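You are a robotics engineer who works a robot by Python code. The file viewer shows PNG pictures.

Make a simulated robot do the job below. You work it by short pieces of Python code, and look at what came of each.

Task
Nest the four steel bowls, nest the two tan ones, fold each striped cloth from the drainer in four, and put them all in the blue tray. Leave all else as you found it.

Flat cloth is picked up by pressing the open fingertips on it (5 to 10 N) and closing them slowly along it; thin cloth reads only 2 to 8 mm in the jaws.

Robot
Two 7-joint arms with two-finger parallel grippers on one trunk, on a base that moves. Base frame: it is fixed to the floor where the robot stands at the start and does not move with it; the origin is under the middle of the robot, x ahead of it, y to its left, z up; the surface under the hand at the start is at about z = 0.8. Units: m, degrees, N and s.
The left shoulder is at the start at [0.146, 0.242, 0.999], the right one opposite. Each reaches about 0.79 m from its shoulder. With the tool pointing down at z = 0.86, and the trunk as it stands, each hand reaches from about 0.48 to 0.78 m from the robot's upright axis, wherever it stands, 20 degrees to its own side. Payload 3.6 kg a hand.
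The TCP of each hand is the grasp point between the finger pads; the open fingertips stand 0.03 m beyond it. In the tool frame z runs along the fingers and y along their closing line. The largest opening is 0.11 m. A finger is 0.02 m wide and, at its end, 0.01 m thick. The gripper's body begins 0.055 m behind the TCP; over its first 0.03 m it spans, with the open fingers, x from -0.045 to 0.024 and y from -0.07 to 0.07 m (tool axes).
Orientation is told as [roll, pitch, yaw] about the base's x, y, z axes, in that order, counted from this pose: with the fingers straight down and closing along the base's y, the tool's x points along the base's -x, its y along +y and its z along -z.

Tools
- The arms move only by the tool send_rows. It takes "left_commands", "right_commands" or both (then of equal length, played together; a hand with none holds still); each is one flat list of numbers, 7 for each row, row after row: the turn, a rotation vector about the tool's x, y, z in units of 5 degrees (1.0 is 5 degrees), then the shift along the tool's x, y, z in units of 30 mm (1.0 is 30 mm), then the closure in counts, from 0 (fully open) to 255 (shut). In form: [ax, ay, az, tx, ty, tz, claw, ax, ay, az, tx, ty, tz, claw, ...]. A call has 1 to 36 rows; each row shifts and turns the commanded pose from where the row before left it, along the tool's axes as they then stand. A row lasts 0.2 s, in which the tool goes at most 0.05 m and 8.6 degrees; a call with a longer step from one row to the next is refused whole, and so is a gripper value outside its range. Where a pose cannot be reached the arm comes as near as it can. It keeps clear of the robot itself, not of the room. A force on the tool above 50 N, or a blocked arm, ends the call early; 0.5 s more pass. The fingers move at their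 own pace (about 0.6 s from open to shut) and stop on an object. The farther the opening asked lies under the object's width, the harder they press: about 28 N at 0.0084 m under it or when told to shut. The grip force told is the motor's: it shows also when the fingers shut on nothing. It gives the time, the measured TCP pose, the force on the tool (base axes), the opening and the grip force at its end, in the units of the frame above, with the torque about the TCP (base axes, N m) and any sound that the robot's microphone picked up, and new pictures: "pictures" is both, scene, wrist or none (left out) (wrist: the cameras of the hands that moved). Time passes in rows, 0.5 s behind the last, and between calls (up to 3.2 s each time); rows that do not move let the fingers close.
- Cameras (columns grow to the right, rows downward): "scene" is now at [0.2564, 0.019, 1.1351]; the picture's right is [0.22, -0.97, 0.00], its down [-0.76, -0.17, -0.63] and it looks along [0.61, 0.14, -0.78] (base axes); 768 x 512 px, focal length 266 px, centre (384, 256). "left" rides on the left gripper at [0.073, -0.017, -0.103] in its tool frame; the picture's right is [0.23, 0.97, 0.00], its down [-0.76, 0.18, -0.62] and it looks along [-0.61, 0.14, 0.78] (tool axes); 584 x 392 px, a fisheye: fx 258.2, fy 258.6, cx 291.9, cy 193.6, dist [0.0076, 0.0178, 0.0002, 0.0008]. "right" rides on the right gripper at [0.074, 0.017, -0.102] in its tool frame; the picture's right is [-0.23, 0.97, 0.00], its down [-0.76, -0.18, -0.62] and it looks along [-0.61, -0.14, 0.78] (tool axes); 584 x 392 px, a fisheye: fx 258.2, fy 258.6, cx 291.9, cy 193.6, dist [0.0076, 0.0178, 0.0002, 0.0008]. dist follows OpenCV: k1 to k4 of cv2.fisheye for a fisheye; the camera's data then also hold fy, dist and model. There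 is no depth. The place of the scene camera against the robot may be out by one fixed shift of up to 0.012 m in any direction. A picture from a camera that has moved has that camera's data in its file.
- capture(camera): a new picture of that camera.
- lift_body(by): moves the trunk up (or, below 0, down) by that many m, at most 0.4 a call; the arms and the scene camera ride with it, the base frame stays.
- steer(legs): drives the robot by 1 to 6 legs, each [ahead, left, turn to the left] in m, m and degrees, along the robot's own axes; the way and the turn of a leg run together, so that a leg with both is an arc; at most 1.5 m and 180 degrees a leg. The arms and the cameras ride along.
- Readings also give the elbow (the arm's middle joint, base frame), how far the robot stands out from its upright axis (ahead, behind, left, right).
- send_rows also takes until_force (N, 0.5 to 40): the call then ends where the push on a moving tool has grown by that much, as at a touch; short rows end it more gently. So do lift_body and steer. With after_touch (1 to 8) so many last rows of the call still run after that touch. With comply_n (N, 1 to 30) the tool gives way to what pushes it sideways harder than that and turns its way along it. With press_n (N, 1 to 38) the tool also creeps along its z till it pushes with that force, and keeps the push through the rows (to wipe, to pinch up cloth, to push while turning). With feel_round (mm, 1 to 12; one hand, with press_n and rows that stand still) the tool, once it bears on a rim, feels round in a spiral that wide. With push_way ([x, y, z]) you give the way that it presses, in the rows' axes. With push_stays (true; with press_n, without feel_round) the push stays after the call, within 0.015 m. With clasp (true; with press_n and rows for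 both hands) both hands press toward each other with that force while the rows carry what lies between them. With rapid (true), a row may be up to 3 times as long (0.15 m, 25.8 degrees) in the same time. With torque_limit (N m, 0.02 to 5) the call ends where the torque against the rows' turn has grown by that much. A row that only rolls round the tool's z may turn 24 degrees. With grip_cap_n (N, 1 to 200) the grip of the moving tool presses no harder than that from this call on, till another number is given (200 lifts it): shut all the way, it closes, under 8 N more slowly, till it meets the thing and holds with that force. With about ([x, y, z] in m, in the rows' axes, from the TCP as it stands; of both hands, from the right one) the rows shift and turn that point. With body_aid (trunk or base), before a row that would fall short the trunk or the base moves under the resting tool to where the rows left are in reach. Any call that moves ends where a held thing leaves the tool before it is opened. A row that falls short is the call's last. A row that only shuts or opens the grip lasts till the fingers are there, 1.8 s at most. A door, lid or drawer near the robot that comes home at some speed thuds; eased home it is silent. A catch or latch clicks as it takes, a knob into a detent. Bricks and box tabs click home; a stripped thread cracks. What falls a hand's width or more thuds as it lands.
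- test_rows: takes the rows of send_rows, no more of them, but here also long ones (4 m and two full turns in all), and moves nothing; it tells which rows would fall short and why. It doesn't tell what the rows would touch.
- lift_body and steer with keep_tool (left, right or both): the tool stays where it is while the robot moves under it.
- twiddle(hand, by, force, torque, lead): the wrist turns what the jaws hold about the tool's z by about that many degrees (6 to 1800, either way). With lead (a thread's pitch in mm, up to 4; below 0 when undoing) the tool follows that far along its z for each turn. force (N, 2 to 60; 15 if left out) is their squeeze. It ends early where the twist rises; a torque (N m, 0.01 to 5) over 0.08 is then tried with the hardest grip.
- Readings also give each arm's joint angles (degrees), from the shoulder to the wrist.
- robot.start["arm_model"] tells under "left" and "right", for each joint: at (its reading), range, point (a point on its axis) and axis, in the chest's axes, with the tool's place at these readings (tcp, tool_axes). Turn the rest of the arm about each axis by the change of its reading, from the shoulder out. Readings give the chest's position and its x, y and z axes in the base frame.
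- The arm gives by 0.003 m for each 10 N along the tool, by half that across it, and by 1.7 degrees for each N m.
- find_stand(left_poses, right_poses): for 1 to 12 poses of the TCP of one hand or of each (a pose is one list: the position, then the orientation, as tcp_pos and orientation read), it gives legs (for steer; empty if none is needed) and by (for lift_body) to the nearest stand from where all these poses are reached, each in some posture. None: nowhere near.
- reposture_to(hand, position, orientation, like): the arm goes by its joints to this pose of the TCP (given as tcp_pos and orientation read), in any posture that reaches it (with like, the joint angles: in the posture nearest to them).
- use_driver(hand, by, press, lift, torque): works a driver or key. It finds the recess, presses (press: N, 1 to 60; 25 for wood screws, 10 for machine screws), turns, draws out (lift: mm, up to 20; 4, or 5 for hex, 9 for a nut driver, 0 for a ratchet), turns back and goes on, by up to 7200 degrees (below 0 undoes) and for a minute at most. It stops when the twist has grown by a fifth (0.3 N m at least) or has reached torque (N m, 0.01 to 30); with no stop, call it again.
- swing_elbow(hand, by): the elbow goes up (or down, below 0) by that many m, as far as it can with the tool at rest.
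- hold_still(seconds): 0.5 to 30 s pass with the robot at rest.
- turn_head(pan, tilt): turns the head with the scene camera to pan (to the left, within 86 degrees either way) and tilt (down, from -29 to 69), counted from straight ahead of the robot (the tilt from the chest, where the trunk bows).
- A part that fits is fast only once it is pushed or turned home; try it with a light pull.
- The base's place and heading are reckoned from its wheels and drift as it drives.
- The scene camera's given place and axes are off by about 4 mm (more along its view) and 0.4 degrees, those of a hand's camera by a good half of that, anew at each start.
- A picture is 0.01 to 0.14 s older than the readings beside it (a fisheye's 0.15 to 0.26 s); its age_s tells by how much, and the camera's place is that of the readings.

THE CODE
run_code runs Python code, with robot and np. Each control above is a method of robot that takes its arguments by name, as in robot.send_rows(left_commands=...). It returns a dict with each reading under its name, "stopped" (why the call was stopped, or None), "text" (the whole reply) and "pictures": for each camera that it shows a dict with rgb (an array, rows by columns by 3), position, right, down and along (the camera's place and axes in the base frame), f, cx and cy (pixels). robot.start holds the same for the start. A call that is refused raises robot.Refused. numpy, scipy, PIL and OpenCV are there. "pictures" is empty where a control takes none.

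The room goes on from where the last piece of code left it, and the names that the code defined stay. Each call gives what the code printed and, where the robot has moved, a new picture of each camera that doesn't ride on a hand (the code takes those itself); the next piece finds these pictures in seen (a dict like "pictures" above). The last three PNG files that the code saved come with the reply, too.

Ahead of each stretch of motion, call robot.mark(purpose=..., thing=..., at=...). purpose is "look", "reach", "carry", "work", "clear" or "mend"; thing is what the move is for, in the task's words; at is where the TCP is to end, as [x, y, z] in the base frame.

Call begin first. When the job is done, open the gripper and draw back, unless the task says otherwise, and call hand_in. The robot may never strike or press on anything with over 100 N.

Request:
begin()

```text
The code runs in /workdir/runs/start0.
time: 0.0
left_tcp_pos: [0.3648, 0.2915, 0.9733]
left_orientation: [0.0, 0.5, -0.1]
left_wrist_force: [0.0, 0.0, 0.0]
left_ft_torque: [0.0, 0.0, 0.0]
left_finger_gap: 0.11
left_grip_force: 0.0
left_joint angles: [18.8, 118.1, 31.0, 136.0, -84.1, 106.5, -160.4]
left_elbow: [0.1761, 0.5099, 1.158]
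right_tcp_pos: [0.4083, -0.0275, 1.0034]
right_orientation: [0.0, 0.4, 0.1]
right_wrist_force: [0.0, 0.0, 0.0]
right_ft_torque: [0.0, 0.0, 0.0]
right_finger_gap: 0.11
right_grip_force: 0.1
right_joint angles: [139.9, 18.6, -82.1, 110.3, -97.1, 117.5, -124.3]
right_elbow: [0.41, -0.3141, 1.1509]
trunk travel left (down, up): [-0.119, 0.644]
robot x, y, heading: [0.0044, 0.002, -0.0]
stands out: [0.49, 0.3, 0.58, 0.37]
chest position: [0.1279, 0.0001, 1.0051]
chest axes: [[0.9353, 0.0, -0.3538], [0.0, 1.0, -0.0001], [0.3538, 0.0001, 0.9353]]
head pan, tilt: [12.9, 51.2]
at 0 s; pictures: scene
```

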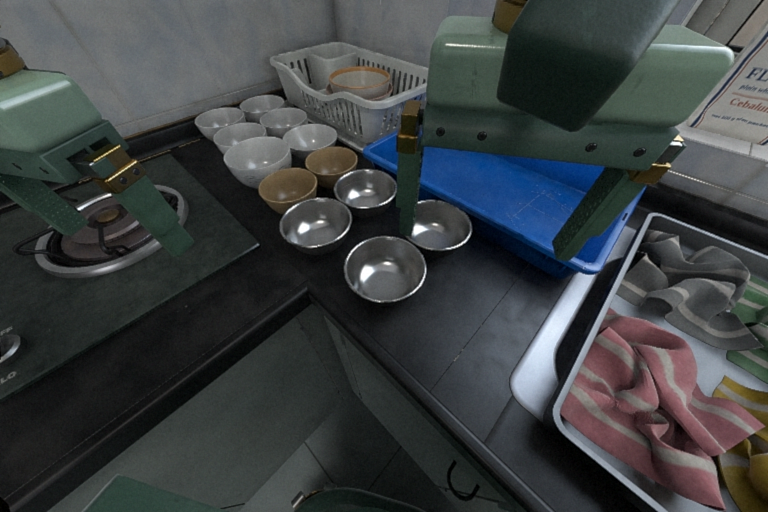

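```python
import numpy as np, cv2
from PIL import Image
print(robot.start.keys())
print(robot.start['arm_model'])
def save(p,name,scale=1):
    im=Image.fromarray(np.asarray(p['rgb']).astype(np.uint8))
    if scale!=1: im=im.resize((int(im.width*scale),int(im.height*scale)),Image.LANCZOS)
    im.save(name)
P={}
for c in ['scene','left','right']:
    r=robot.capture(camera=c)
    p=r['pictures'][c]; P[c]=p
    print(c,{k:v for k,v in p.items() if k!='rgb'})
    save(p,c+'.png',2)
```

```text
dict_keys(['stopped', 'text', 'time', 'left_tcp_pos', 'left_orientation', 'left_wrist_force', 'left_ft_torque', 'left_finger_gap', 'left_grip_force', 'left_joint angles', 'left_elbow', 'right_tcp_pos', 'right_orientation', 'right_wrist_force', 'right_ft_torque', 'right_finger_gap', 'right_grip_force', 'right_joint angles', 'right_elbow', 'trunk travel left (down, up)', 'robot x, y, heading', 'stands out', 'chest position', 'chest axes', 'head pan, tilt', 'pictures', 'arm_model'])
{'left': {'at': [18.8, 118.12, 30.98, 136.01, -84.07, 106.47, -160.4], 'range': [[-66.0, 170.0], [-23.0, 147.0], [-147.0, 147.0], [2.0, 144.0], [-164.0, 164.0], [-164.0, 164.0], [-172.0, 172.0]], 'point': [[0.0193, 0.1735, 0.0001], [0.0193, 0.2416, 0.0001], [0.005, 0.3241, 0.0419], [-0.0088, 0.5097, 0.1599], [0.0547, 0.4484, 0.1994], [0.1665, 0.2911, 0.2327], [0.1855, 0.2912, 0.181]], 'axis': [[0.0, -1.0, -0.0001], [0.9464, 0.0, 0.3229], [0.1522, -0.8819, -0.4461], [0.7314, 0.4041, -0.5494], [-0.5712, 0.8031, -0.1697], [0.1007, 0.815, 0.5707], [-0.3456, -0.0007, 0.9384]], 'slides': [False, False, False, False, False, False, False], 'tcp': [0.2322, 0.2913, 0.0544], 'tool_axes': [[-0.9384, 0.0015, -0.3456], [0.0011, 1.0, 0.0011], [0.3456, 0.0007, -0.9384]]}, 'right': {'at': [139.86, 18.59, -82.11, 110.27, -97.08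, 117.52, -124.3], 'range': [[-66.0, 170.0], [-23.0, 147.0], [-147.0, 147.0], [2.0, 144.0], [-164.0, 164.0], [-164.0, 164.0], [-172.0, 172.0]], 'point': [[0.0193, -0.1738, 0.0001], [0.0193, -0.2418, 0.0001], [0.0764, -0.2717, 0.0679], [0.2126, -0.314, 0.2359], [0.2193, -0.2219, 0.2644], [0.196, -0.0278, 0.2759], [0.2151, -0.0277, 0.2243]], 'axis': [[0.0, -1.0, -0.0001], [0.7649, 0.0001, -0.6441], [0.6105, -0.3189, 0.725], [-0.7859, -0.1303, 0.6045], [-0.1193, 0.9911, 0.0585], [-0.4972, 0.4872, -0.718], [0.3479, 0.0, -0.9375]], 'slides': [False, False, False, False, False, False, False], 'tcp': [0.2621, -0.0277, 0.0978], 'tool_axes': [[-0.9375, -0.0012, -0.3479], [-0.0012, 1.0, -0.0004], [0.3479, 0.0, -0.9375]]}}
scene {'position': array([0.2564, 0.019 , 1.1351]), 'right': array([ 0.2234, -0.9747,  0.    ]), 'down': array([-0.7596, -0.1741, -0.6267]), 'along': array([ 0.6108,  0.14  , -0.7793]), 'f': 266.2, 'cx': 384.0, 'cy': 256.0, 'age_s': 0.022}
left {'position': array([0.2918, 0.2742, 1.077 ]), 'right': array([-0.2264,  0.9741,  0.0025]), 'down': array([0.7678, 0.1768, 0.6158]), 'along': array([ 0.5993,  0.1413, -0.7879]), 'f': 258.2, 'cx': 291.9, 'cy': 193.6, 'fy': 258.6, 'dist': array([0.0076, 0.0178, 0.0002, 0.0008]), 'model': 'fisheye', 'age_s': 0.197}
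right {'position': array([ 0.3354, -0.0123,  1.1073]), 'right': array([ 0.2256,  0.9742, -0.0019]), 'down': array([ 0.7663, -0.1763,  0.6178]), 'along': array([ 0.6015, -0.1408, -0.7864]), 'f': 258.2, 'cx': 291.9, 'cy': 193.6, 'fy': 258.6, 'dist': array([0.0076, 0.0178, 0.0002, 0.0008]), 'model': 'fisheye', 'age_s': 0.191}
at 0 s; pictures: scene.png, left.png, right.png
```

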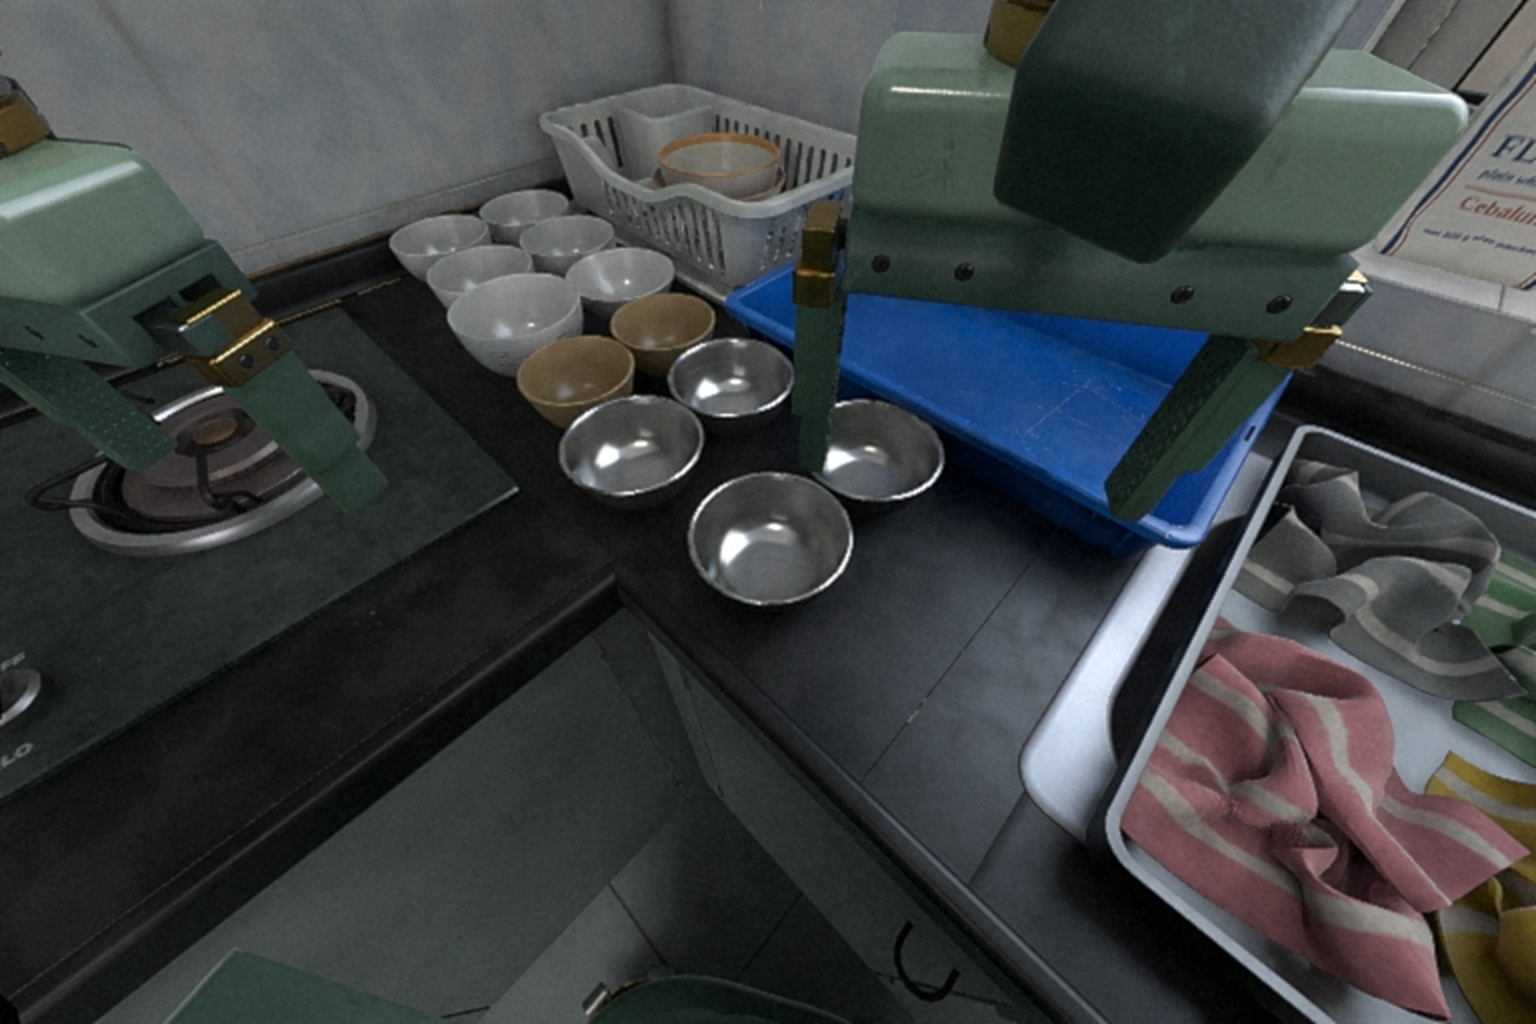

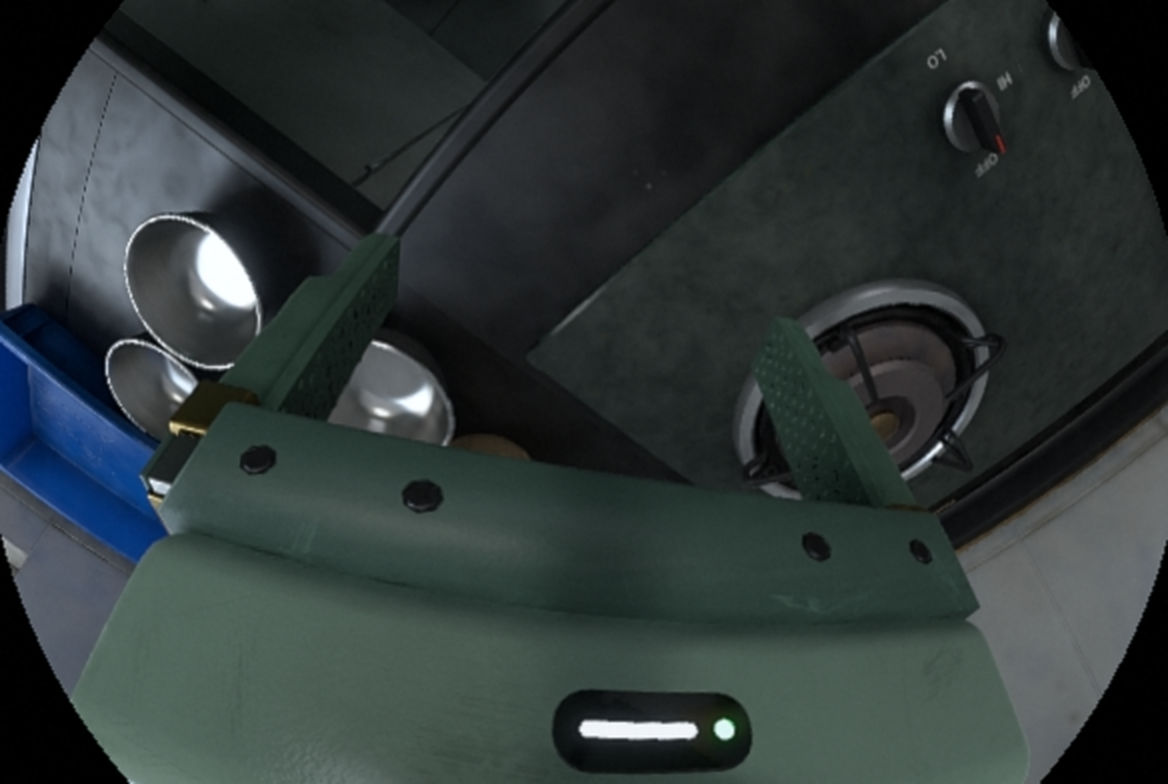

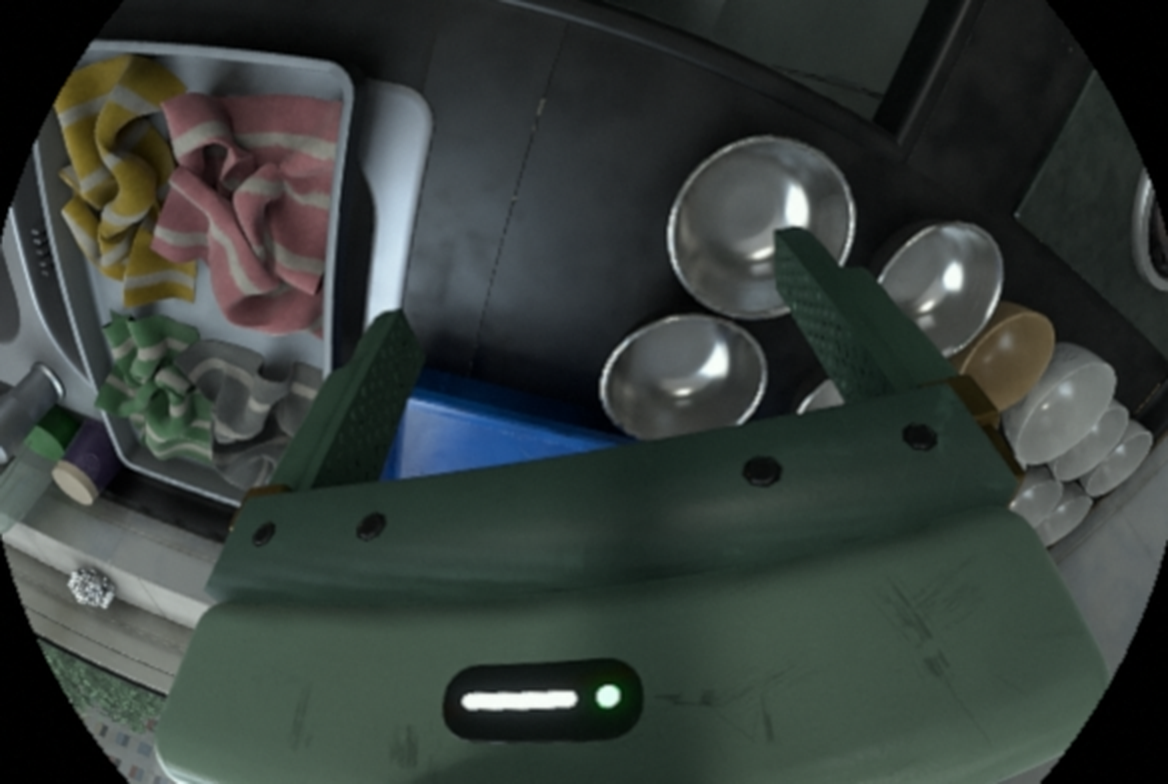

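```python
from scipy.spatial.transform import Rotation as Rot
def ray(p,u,v):
    if p.get('model')=='fisheye':
        K=np.array([[p['f'],0,p['cx']],[0,p['fy'],p['cy']],[0,0,1]])
        xd=(u-p['cx'])/p['f']; yd=(v-p['cy'])/p['fy']
        rd=np.hypot(xd,yd); th=rd; k=p['dist']
        for i in range(20):
            f=th*(1+k[0]*th**2+k[1]*th**4+k[2]*th**6+k[3]*th**8)-rd
            df=1+3*k[0]*th**2+5*k[1]*th**4+7*k[2]*th**6+9*k[3]*th**8
            th-=f/df
        s=np.sin(th)/max(rd,1e-9)
        d=xd*s*p['right']+yd*s*p['down']+np.cos(th)*p['along']
    else:
        d=(u-p['cx'])/p['f']*p['right']+(v-p['cy'])/p['f']*p['down']+p['along']
    return d/np.linalg.norm(d)
def onz(p,u,v,z):
    d=ray(p,u,v); o=np.array(p['position']); t=(z-o[2])/d[2]; return o+t*d
def proj(p,X):
    X=np.atleast_2d(np.asarray(X,float))-p['position']
    x=X@p['right']; y=X@p['down']; z=X@p['along']
    if p.get('model')=='fisheye':
        r=np.hypot(x,y); th=np.arctan2(r,z); k=p['dist']
        td=th*(1+k[0]*th**2+k[1]*th**4+k[2]*th**6+k[3]*th**8)
        s=td/np.maximum(r,1e-9)
        return np.stack([p['cx']+p['f']*x*s,p['cy']+p['fy']*y*s],1)
    z=np.where(z>1e-3,z,1e-3)
    return np.stack([p['cx']+p['f']*x/z,p['cy']+p['f']*y/z],1)
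def tri(obs):
    A=np.zeros((3,3));b=np.zeros(3)
    for p,u,v in obs:
        d=ray(p,u,v);M=np.eye(3)-np.outer(d,d);A+=M;b+=M@p['position']
    X=np.linalg.solve(A,b)
    return X,[np.round(proj(p,X)[0]-[u,v],1) for p,u,v in obs]
np.set_printoptions(precision=4,suppress=True,linewidth=160)
S0=P['scene'];L0=P['left'];R0=P['right']
for n,(u,v) in dict(corner=(308,287),edgeR=(545,505),edgeL=(20,520),trayBL=(365,150),trayFR=(595,273),drainFL=(555,415),drainBL=(652,213),hob=(259,245)).items():
    print(n,onz(S0,u,v,0.8),onz(S0,u,v,0.86))
robot.mark(purpose='look',thing='striped cloths in the drainer',at=[0.4083,-0.0275,1.0034])
r=robot.turn_head(pan=-50,tilt=45)
print(r['text'])
S1=r['pictures']['scene'];save(S1,'s1.png',2)
```

```text
corner [0.4367 0.1755 0.8   ] [0.4044 0.1475 0.86  ]
edgeR [ 0.2651 -0.1313  0.8   ] [ 0.2635 -0.1044  0.86  ]
edgeL [0.1492 0.33   0.8   ] [0.1684 0.2743 0.86  ]
trayBL [0.824  0.1954 0.8   ] [0.7224 0.1638 0.86  ]
trayFR [ 0.5588 -0.2443  0.8   ] [ 0.5047 -0.1971  0.86  ]
drainFL [ 0.3437 -0.1524  0.8   ] [ 0.3281 -0.1217  0.86  ]
drainBL [ 0.73   -0.3829  0.8   ] [ 0.6452 -0.3109  0.86  ]
hob [0.4954 0.288  0.8   ] [0.4526 0.2399 0.86  ]
time: 1.7
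left_tcp_pos: [0.3647, 0.2914, 0.9734]
left_orientation: [0.0, 0.6, -0.1]
left_wrist_force: [-0.1, -0.2, 0.1]
left_ft_torque: [0.02, -0.01, 0.0]
left_finger_gap: 0.11
left_grip_force: 0.0
left_joint angles: [18.8, 118.2, 31.0, 136.0, -84.0, 106.5, -160.4]
left_elbow: [0.1761, 0.5099, 1.158]
right_tcp_pos: [0.4086, -0.0274, 1.0033]
right_orientation: [0.0, 0.4, 0.1]
right_wrist_force: [0.2, 0.1, -0.3]
right_ft_torque: [-0.03, 0.04, 0.01]
right_finger_gap: 0.11
right_grip_force: 0.1
right_joint angles: [139.9, 18.6, -82.2, 110.2, -97.1, 117.5, -124.4]
right_elbow: [0.41, -0.3141, 1.1509]
trunk travel left (down, up): [-0.119, 0.644]
robot x, y, heading: [0.0044, 0.002, -0.0]
stands out: [0.49, 0.3, 0.58, 0.37]
chest position: [0.1279, 0.0001, 1.0051]
chest axes: [[0.9353, 0.0, -0.3538], [0.0, 1.0, -0.0001], [0.3538, 0.0001, 0.9353]]
head pan, tilt: [-50.0, 45.0]
at 2 s; pictures: scene, s1.png
```

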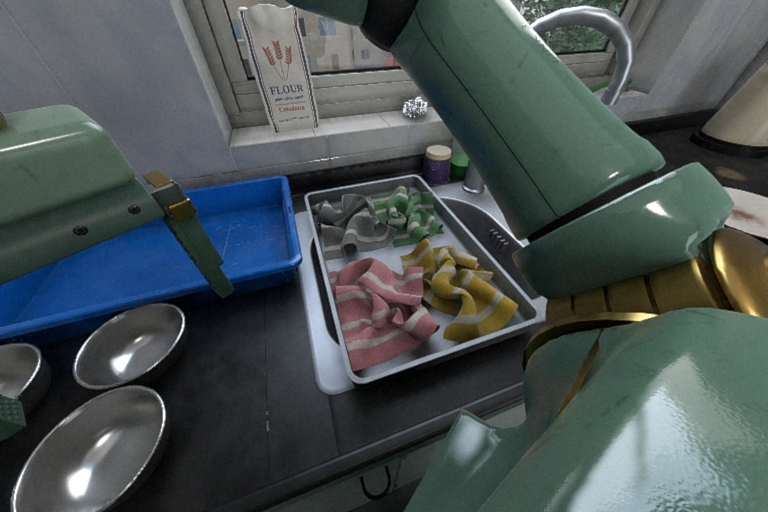

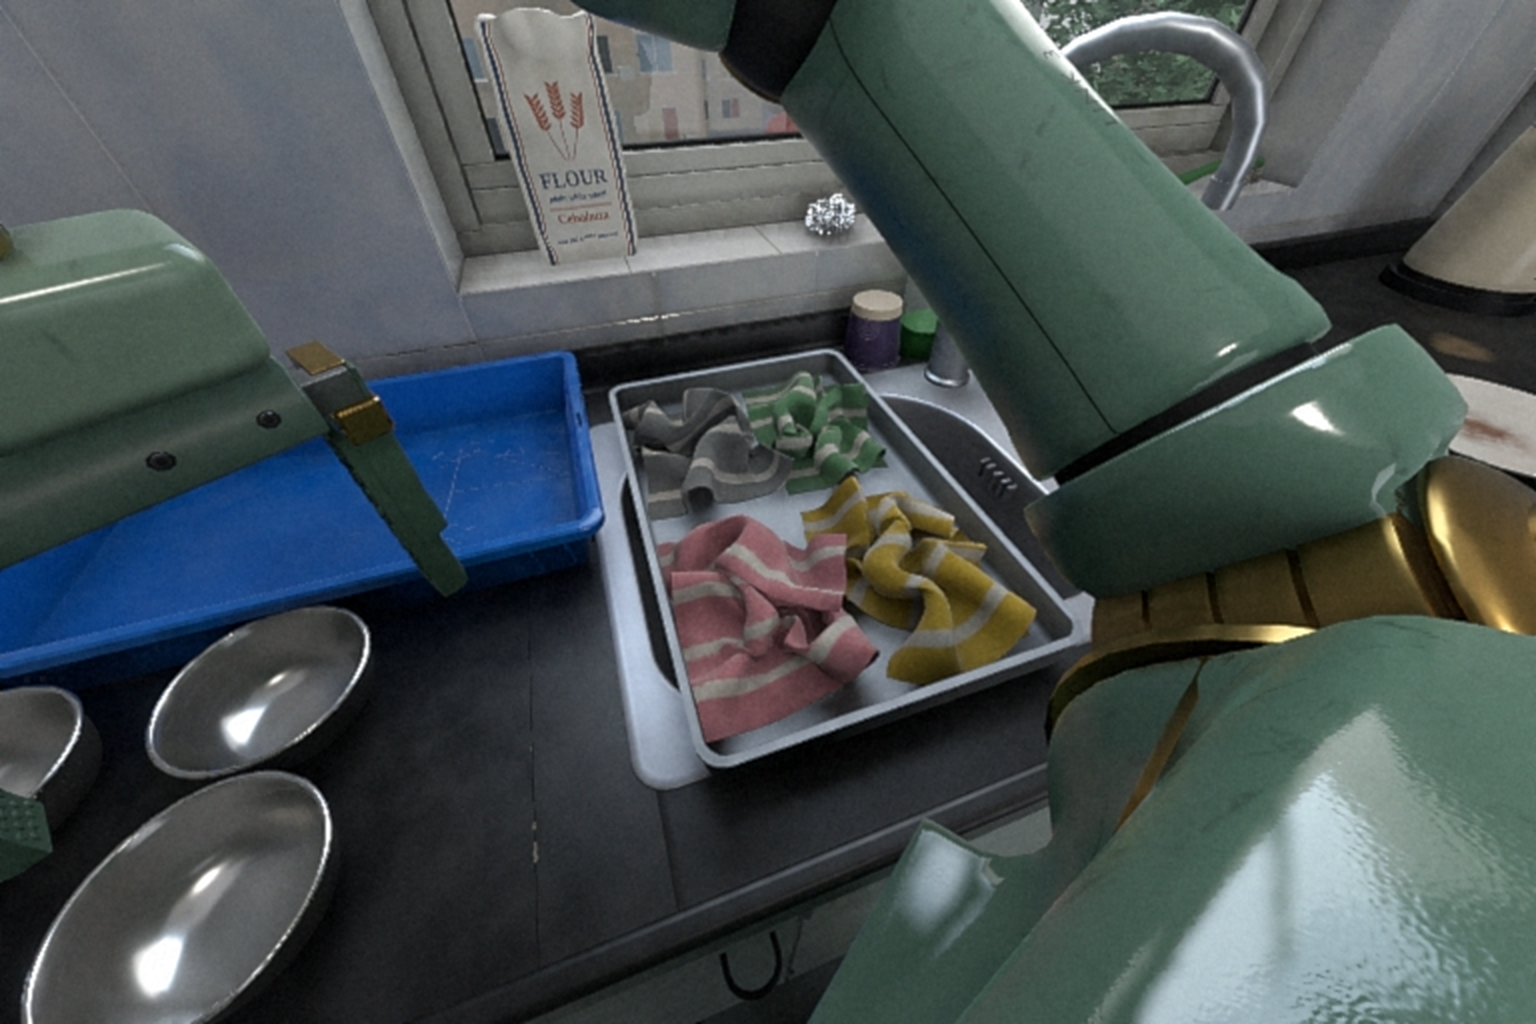

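```python
def ortho(p,z,x0,x1,y0,y1,res=0.001,ang=0,name=None,grid=0.05,gain=1.0):
    # top view, in a frame turned by ang (deg): a up, b left
    a=np.arange(x1,x0,-res);b=np.arange(y1,y0,-res)
    A,B=np.meshgrid(a,b,indexing='ij')
    c,s=np.cos(np.radians(ang)),np.sin(np.radians(ang))
    X=np.stack([c*A-s*B,s*A+c*B,np.full_like(A,z)],-1).reshape(-1,3)
    uv=proj(p,X).reshape(A.shape+(2,)).astype(np.float32)
    im=cv2.remap(np.asarray(p['rgb']).astype(np.uint8),uv[...,0],uv[...,1],cv2.INTER_CUBIC)
    if gain!=1: im=(255*(im/255.)**(1/gain)).astype(np.uint8)
    im=np.ascontiguousarray(im)
    if grid:
        for g in np.arange(np.ceil(x0/grid)*grid,x1,grid):
            i=int(round((x1-g)/res)); cv2.line(im,(0,i),(8,i),(255,255,0),1); cv2.putText(im,'%.2f'%g,(10,i+4),0,0.4,(255,255,0),1)
            for h in np.arange(np.ceil(y0/grid)*grid,y1,grid):
                j=int(round((y1-h)/res)); cv2.circle(im,(j,i),1,(0,255,255),-1)
        for g in np.arange(np.ceil(y0/grid)*grid,y1,grid):
            j=int(round((y1-g)/res)); cv2.line(im,(j,0),(j,8),(255,255,0),1); cv2.putText(im,'%.2f'%g,(j-16,20),0,0.4,(255,255,0),1)
    if name: Image.fromarray(im).save(name)
    return im
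print(tri([(S0,308,288),(L0,385/2,238/2),(R0,900/2,148/2)]))
print('hob',tri([(S0,259,245),(L0,528/2,356/2),(R0,1015/2,215/2)]))
print('drFL',tri([(S0,1112/2,835/2),(S1,718/2,765/2),(R0,348/2,70/2)]))
print('crack',tri([(S0,912/2,716/2),(S1,535/2,850/2),(R0,541/2,107/2)]))
print('trayFR',tri([(S0,1192/2,543/2),(S1,600/2,525/2)]))
print(S1['position'])
ortho(S0,0.8,0.0,1.1,-0.6,0.7,name='o0.png',gain=1.5)
ortho(S1,0.8,-0.2,1.0,-0.9,0.3,name='o1.png',gain=1.5)
```

```text
(array([0.4299, 0.1793, 0.7925]), [array([-3.1,  5. ]), array([-2. ,  4.5]), array([-0.6,  1.8])])
hob (array([0.4829, 0.2812, 0.8076]), [array([-1.8,  3.3]), array([-1.2,  1.5]), array([0.1, 2.4])])
drFL (array([ 0.3191, -0.1248,  0.8607]), [array([4.9, 9.9]), array([-5.4,  3.2]), array([-1. ,  5.5])])
crack (array([ 0.3683, -0.0425,  0.8282]), [array([3.6, 3.1]), array([-2.9,  4.8]), array([0.8, 3.5])])
trayFR (array([ 0.5066, -0.1993,  0.8579]), [array([-0.5,  1.6]), array([-0.7, -1.1])])
[ 0.2326 -0.0693  1.1447]
at 2 s; pictures: o0.png, o1.png
```

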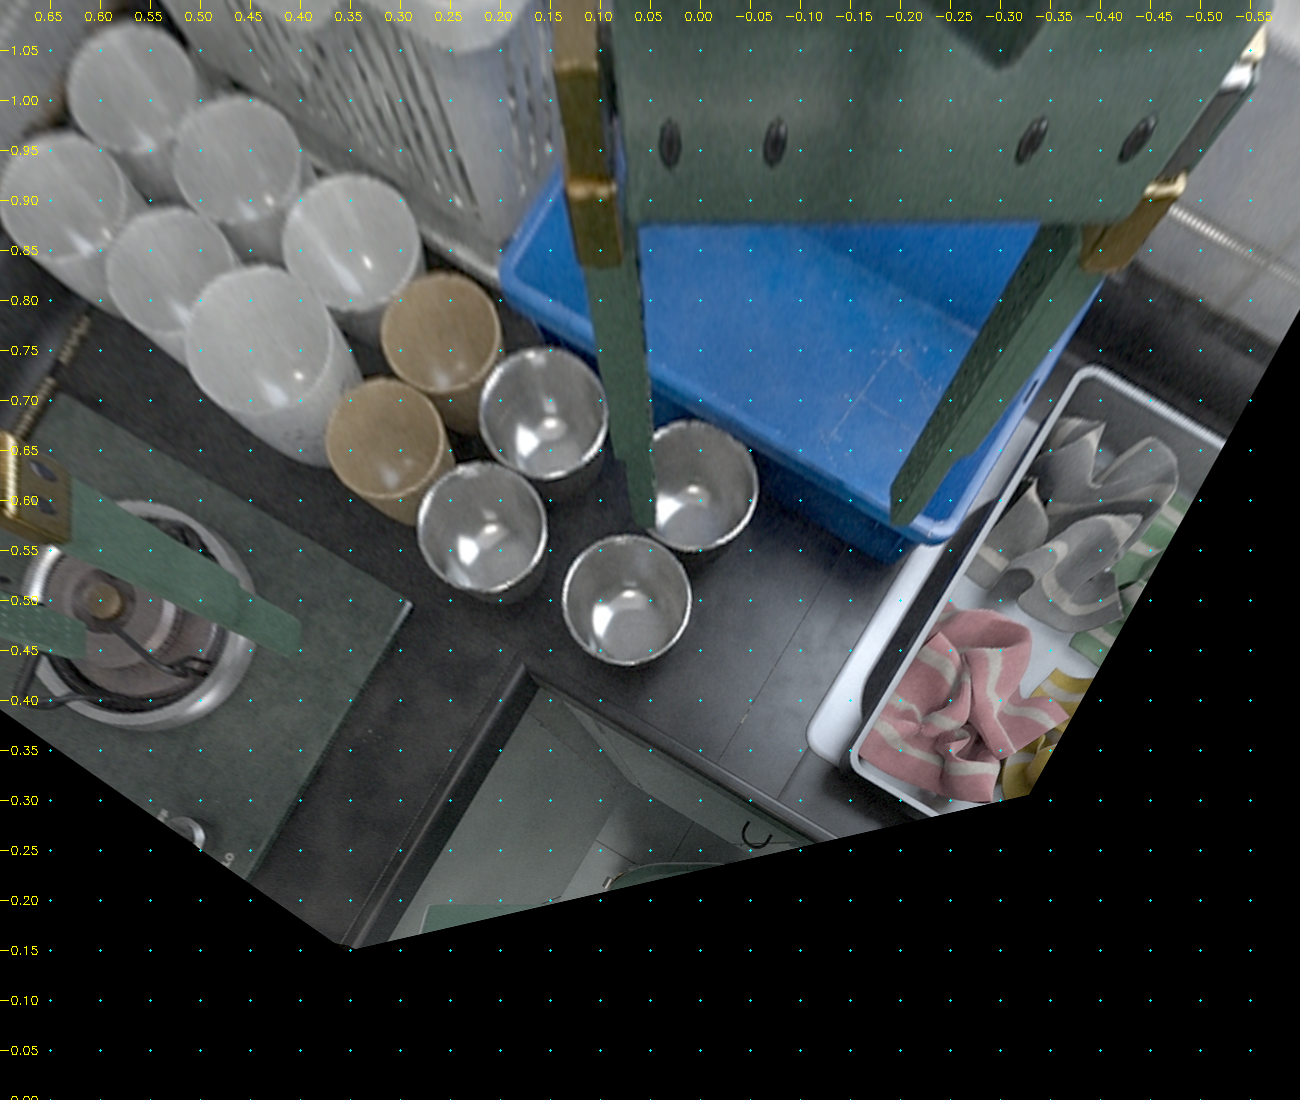

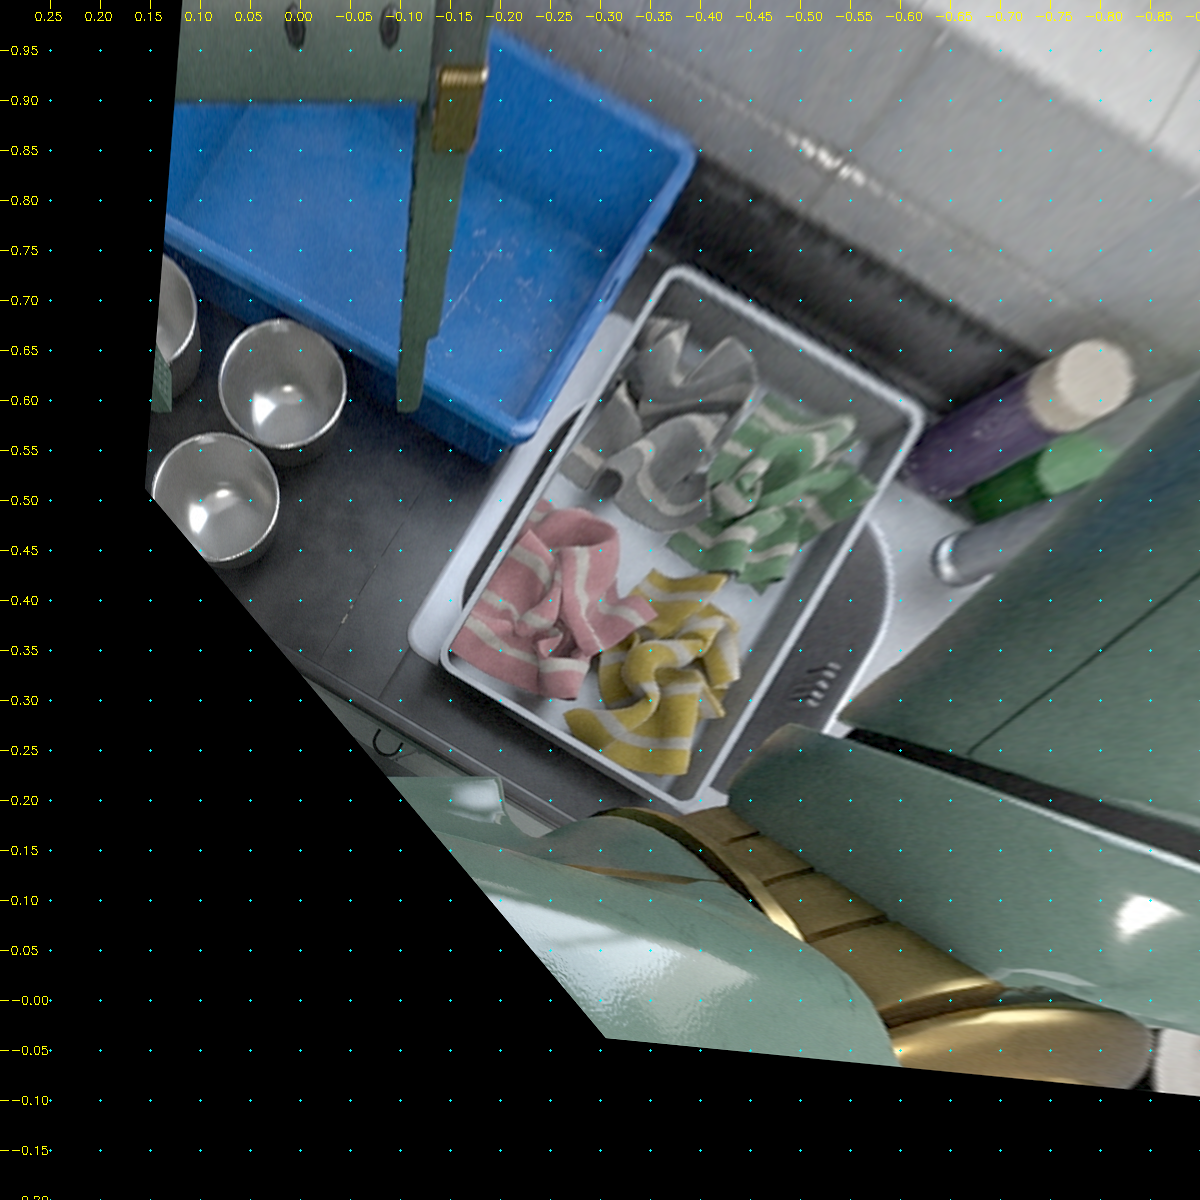

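```python
ANG=-29.5
ca,sa=np.cos(np.radians(ANG)),np.sin(np.radians(ANG))
def ab(X): X=np.asarray(X,float); return np.array([ca*X[0]+sa*X[1],-sa*X[0]+ca*X[1]]+list(X[2:]))
def xy(A): A=np.asarray(A,float); return np.array([ca*A[0]-sa*A[1],sa*A[0]+ca*A[1]]+list(A[2:]))
ortho(S1,0.825,0.33,0.78,-0.28,0.1,res=0.0004,ang=ANG,name='o1.png',gain=1.4)
ortho(R0,0.825,0.33,0.78,-0.28,0.1,res=0.0004,ang=ANG,name='o2.png',gain=1.4)
ortho(S0,0.85,0.2,0.9,0.0,0.8,res=0.0007,ang=ANG,name='o0.png',gain=1.4)
```

```text
at 2 s; pictures: o1.png, o2.png, o0.png
```

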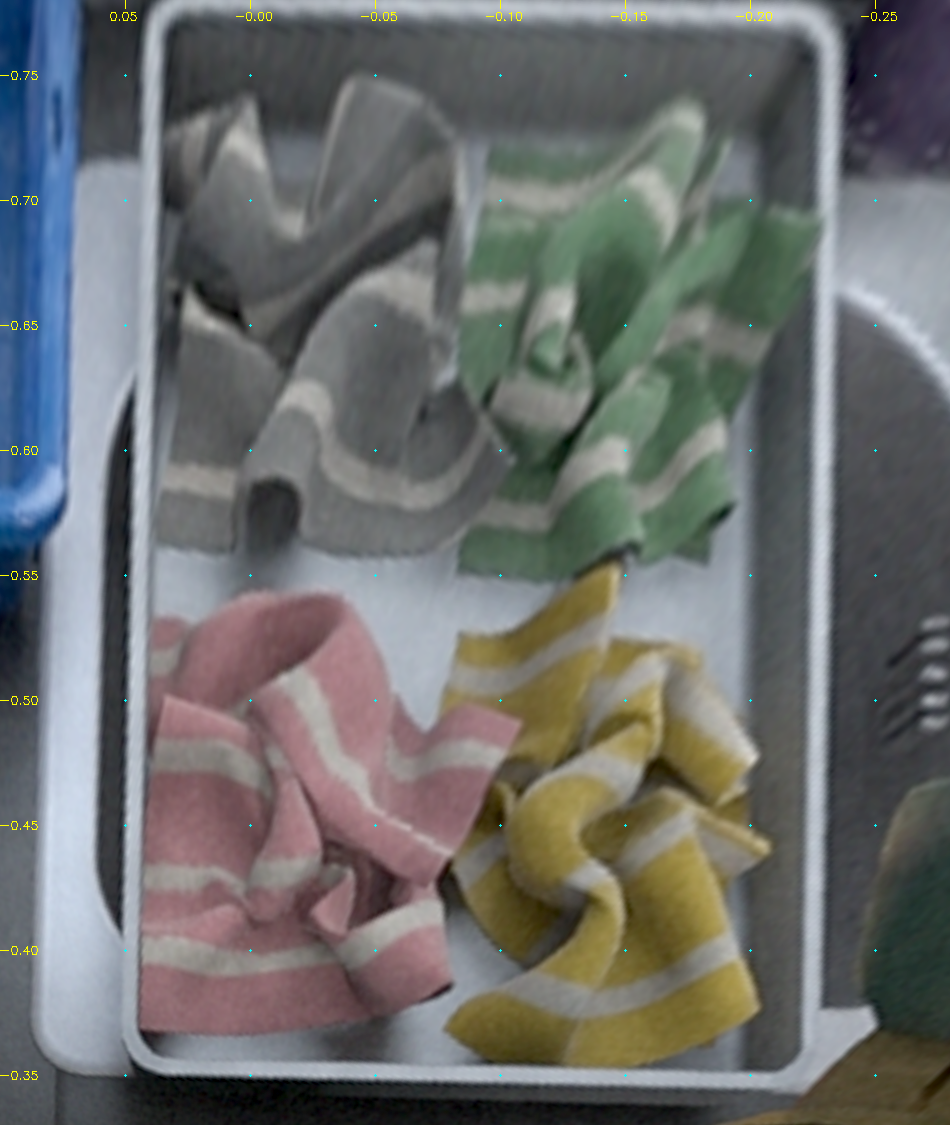

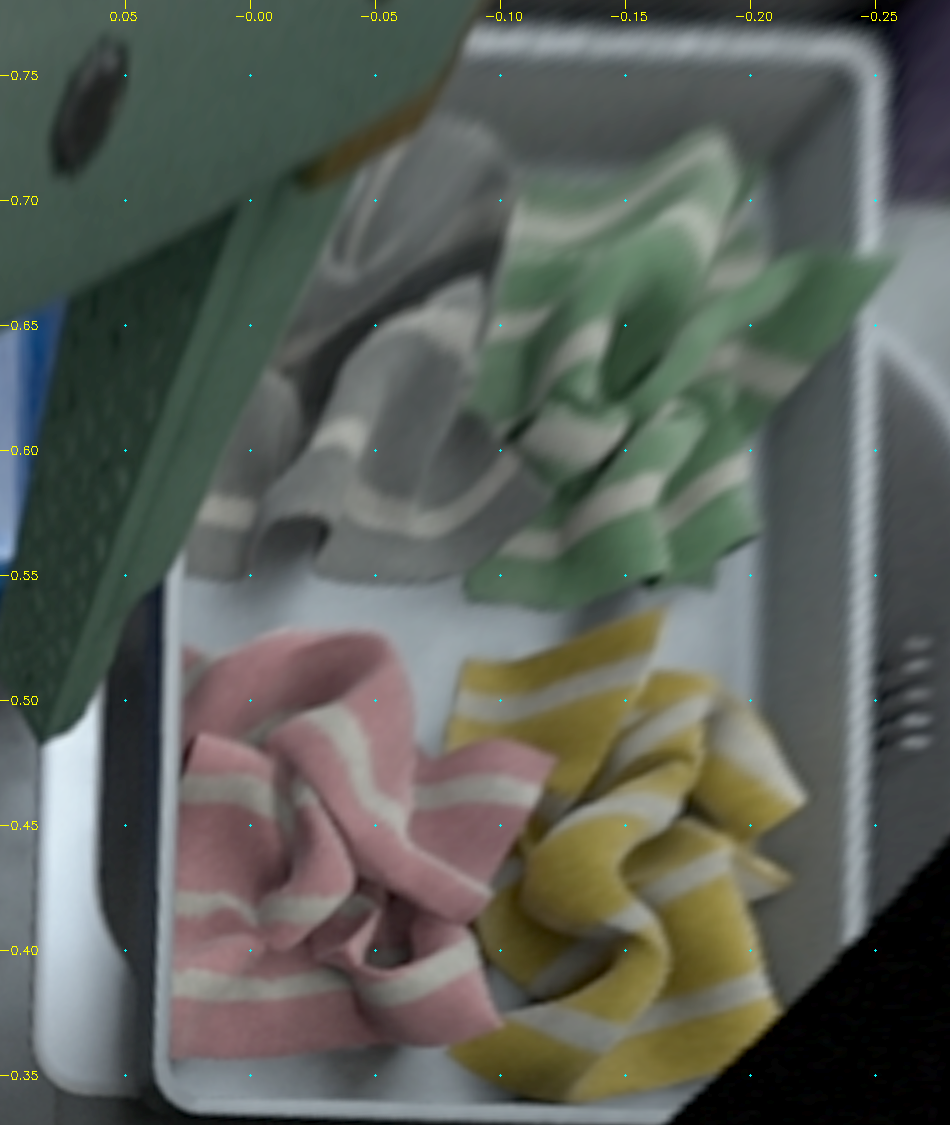

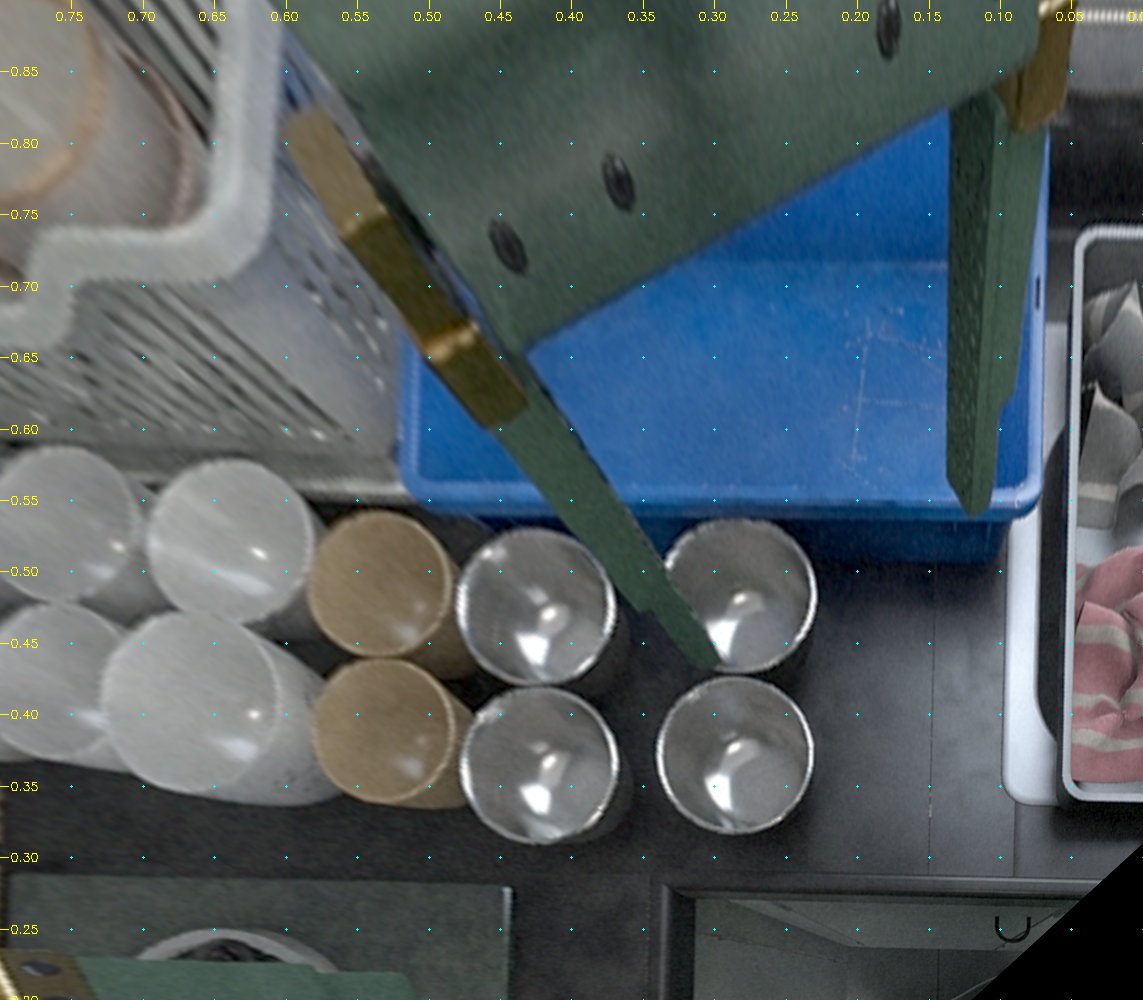

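```python
def crop(p,u0,u1,v0,v1,s=5,name=None,gain=1.3,pts=None,tick=10):
    im=np.asarray(p['rgb']).astype(np.uint8)
    M=np.array([[s,0,-u0*s],[0,s,-v0*s]],float)
    out=cv2.warpAffine(im,M,(int((u1-u0)*s),int((v1-v0)*s)),flags=cv2.INTER_CUBIC)
    out=np.ascontiguousarray((255*(out/255.)**(1/gain)).astype(np.uint8))
    for u in range(int(np.ceil(u0/tick))*tick,int(u1),tick):
        j=int((u-u0)*s);cv2.line(out,(j,0),(j,6),(255,255,0),1)
        if u%(2*tick)==0:cv2.putText(out,str(u),(j-12,18),0,0.4,(255,255,0),1)
    for v in range(int(np.ceil(v0/tick))*tick,int(v1),tick):
        i=int((v-v0)*s);cv2.line(out,(0,i),(6,i),(255,255,0),1)
        if v%(2*tick)==0:cv2.putText(out,str(v),(8,i+4),0,0.4,(255,255,0),1)
    if pts is not None:
        for q in np.atleast_2d(pts):
            cv2.circle(out,(int(round((q[0]-u0)*s)),int(round((q[1]-v0)*s))),2,(255,0,0),-1)
    if name: Image.fromarray(out).save(name)
    return out
crop(S0,230,490,130,330,5,'c0.png')
crop(R0,280,560,40,240,5,'c1.png')
crop(L0,0,300,60,260,5,'c2.png')
```

```text
at 2 s; pictures: c0.png, c1.png, c2.png
```

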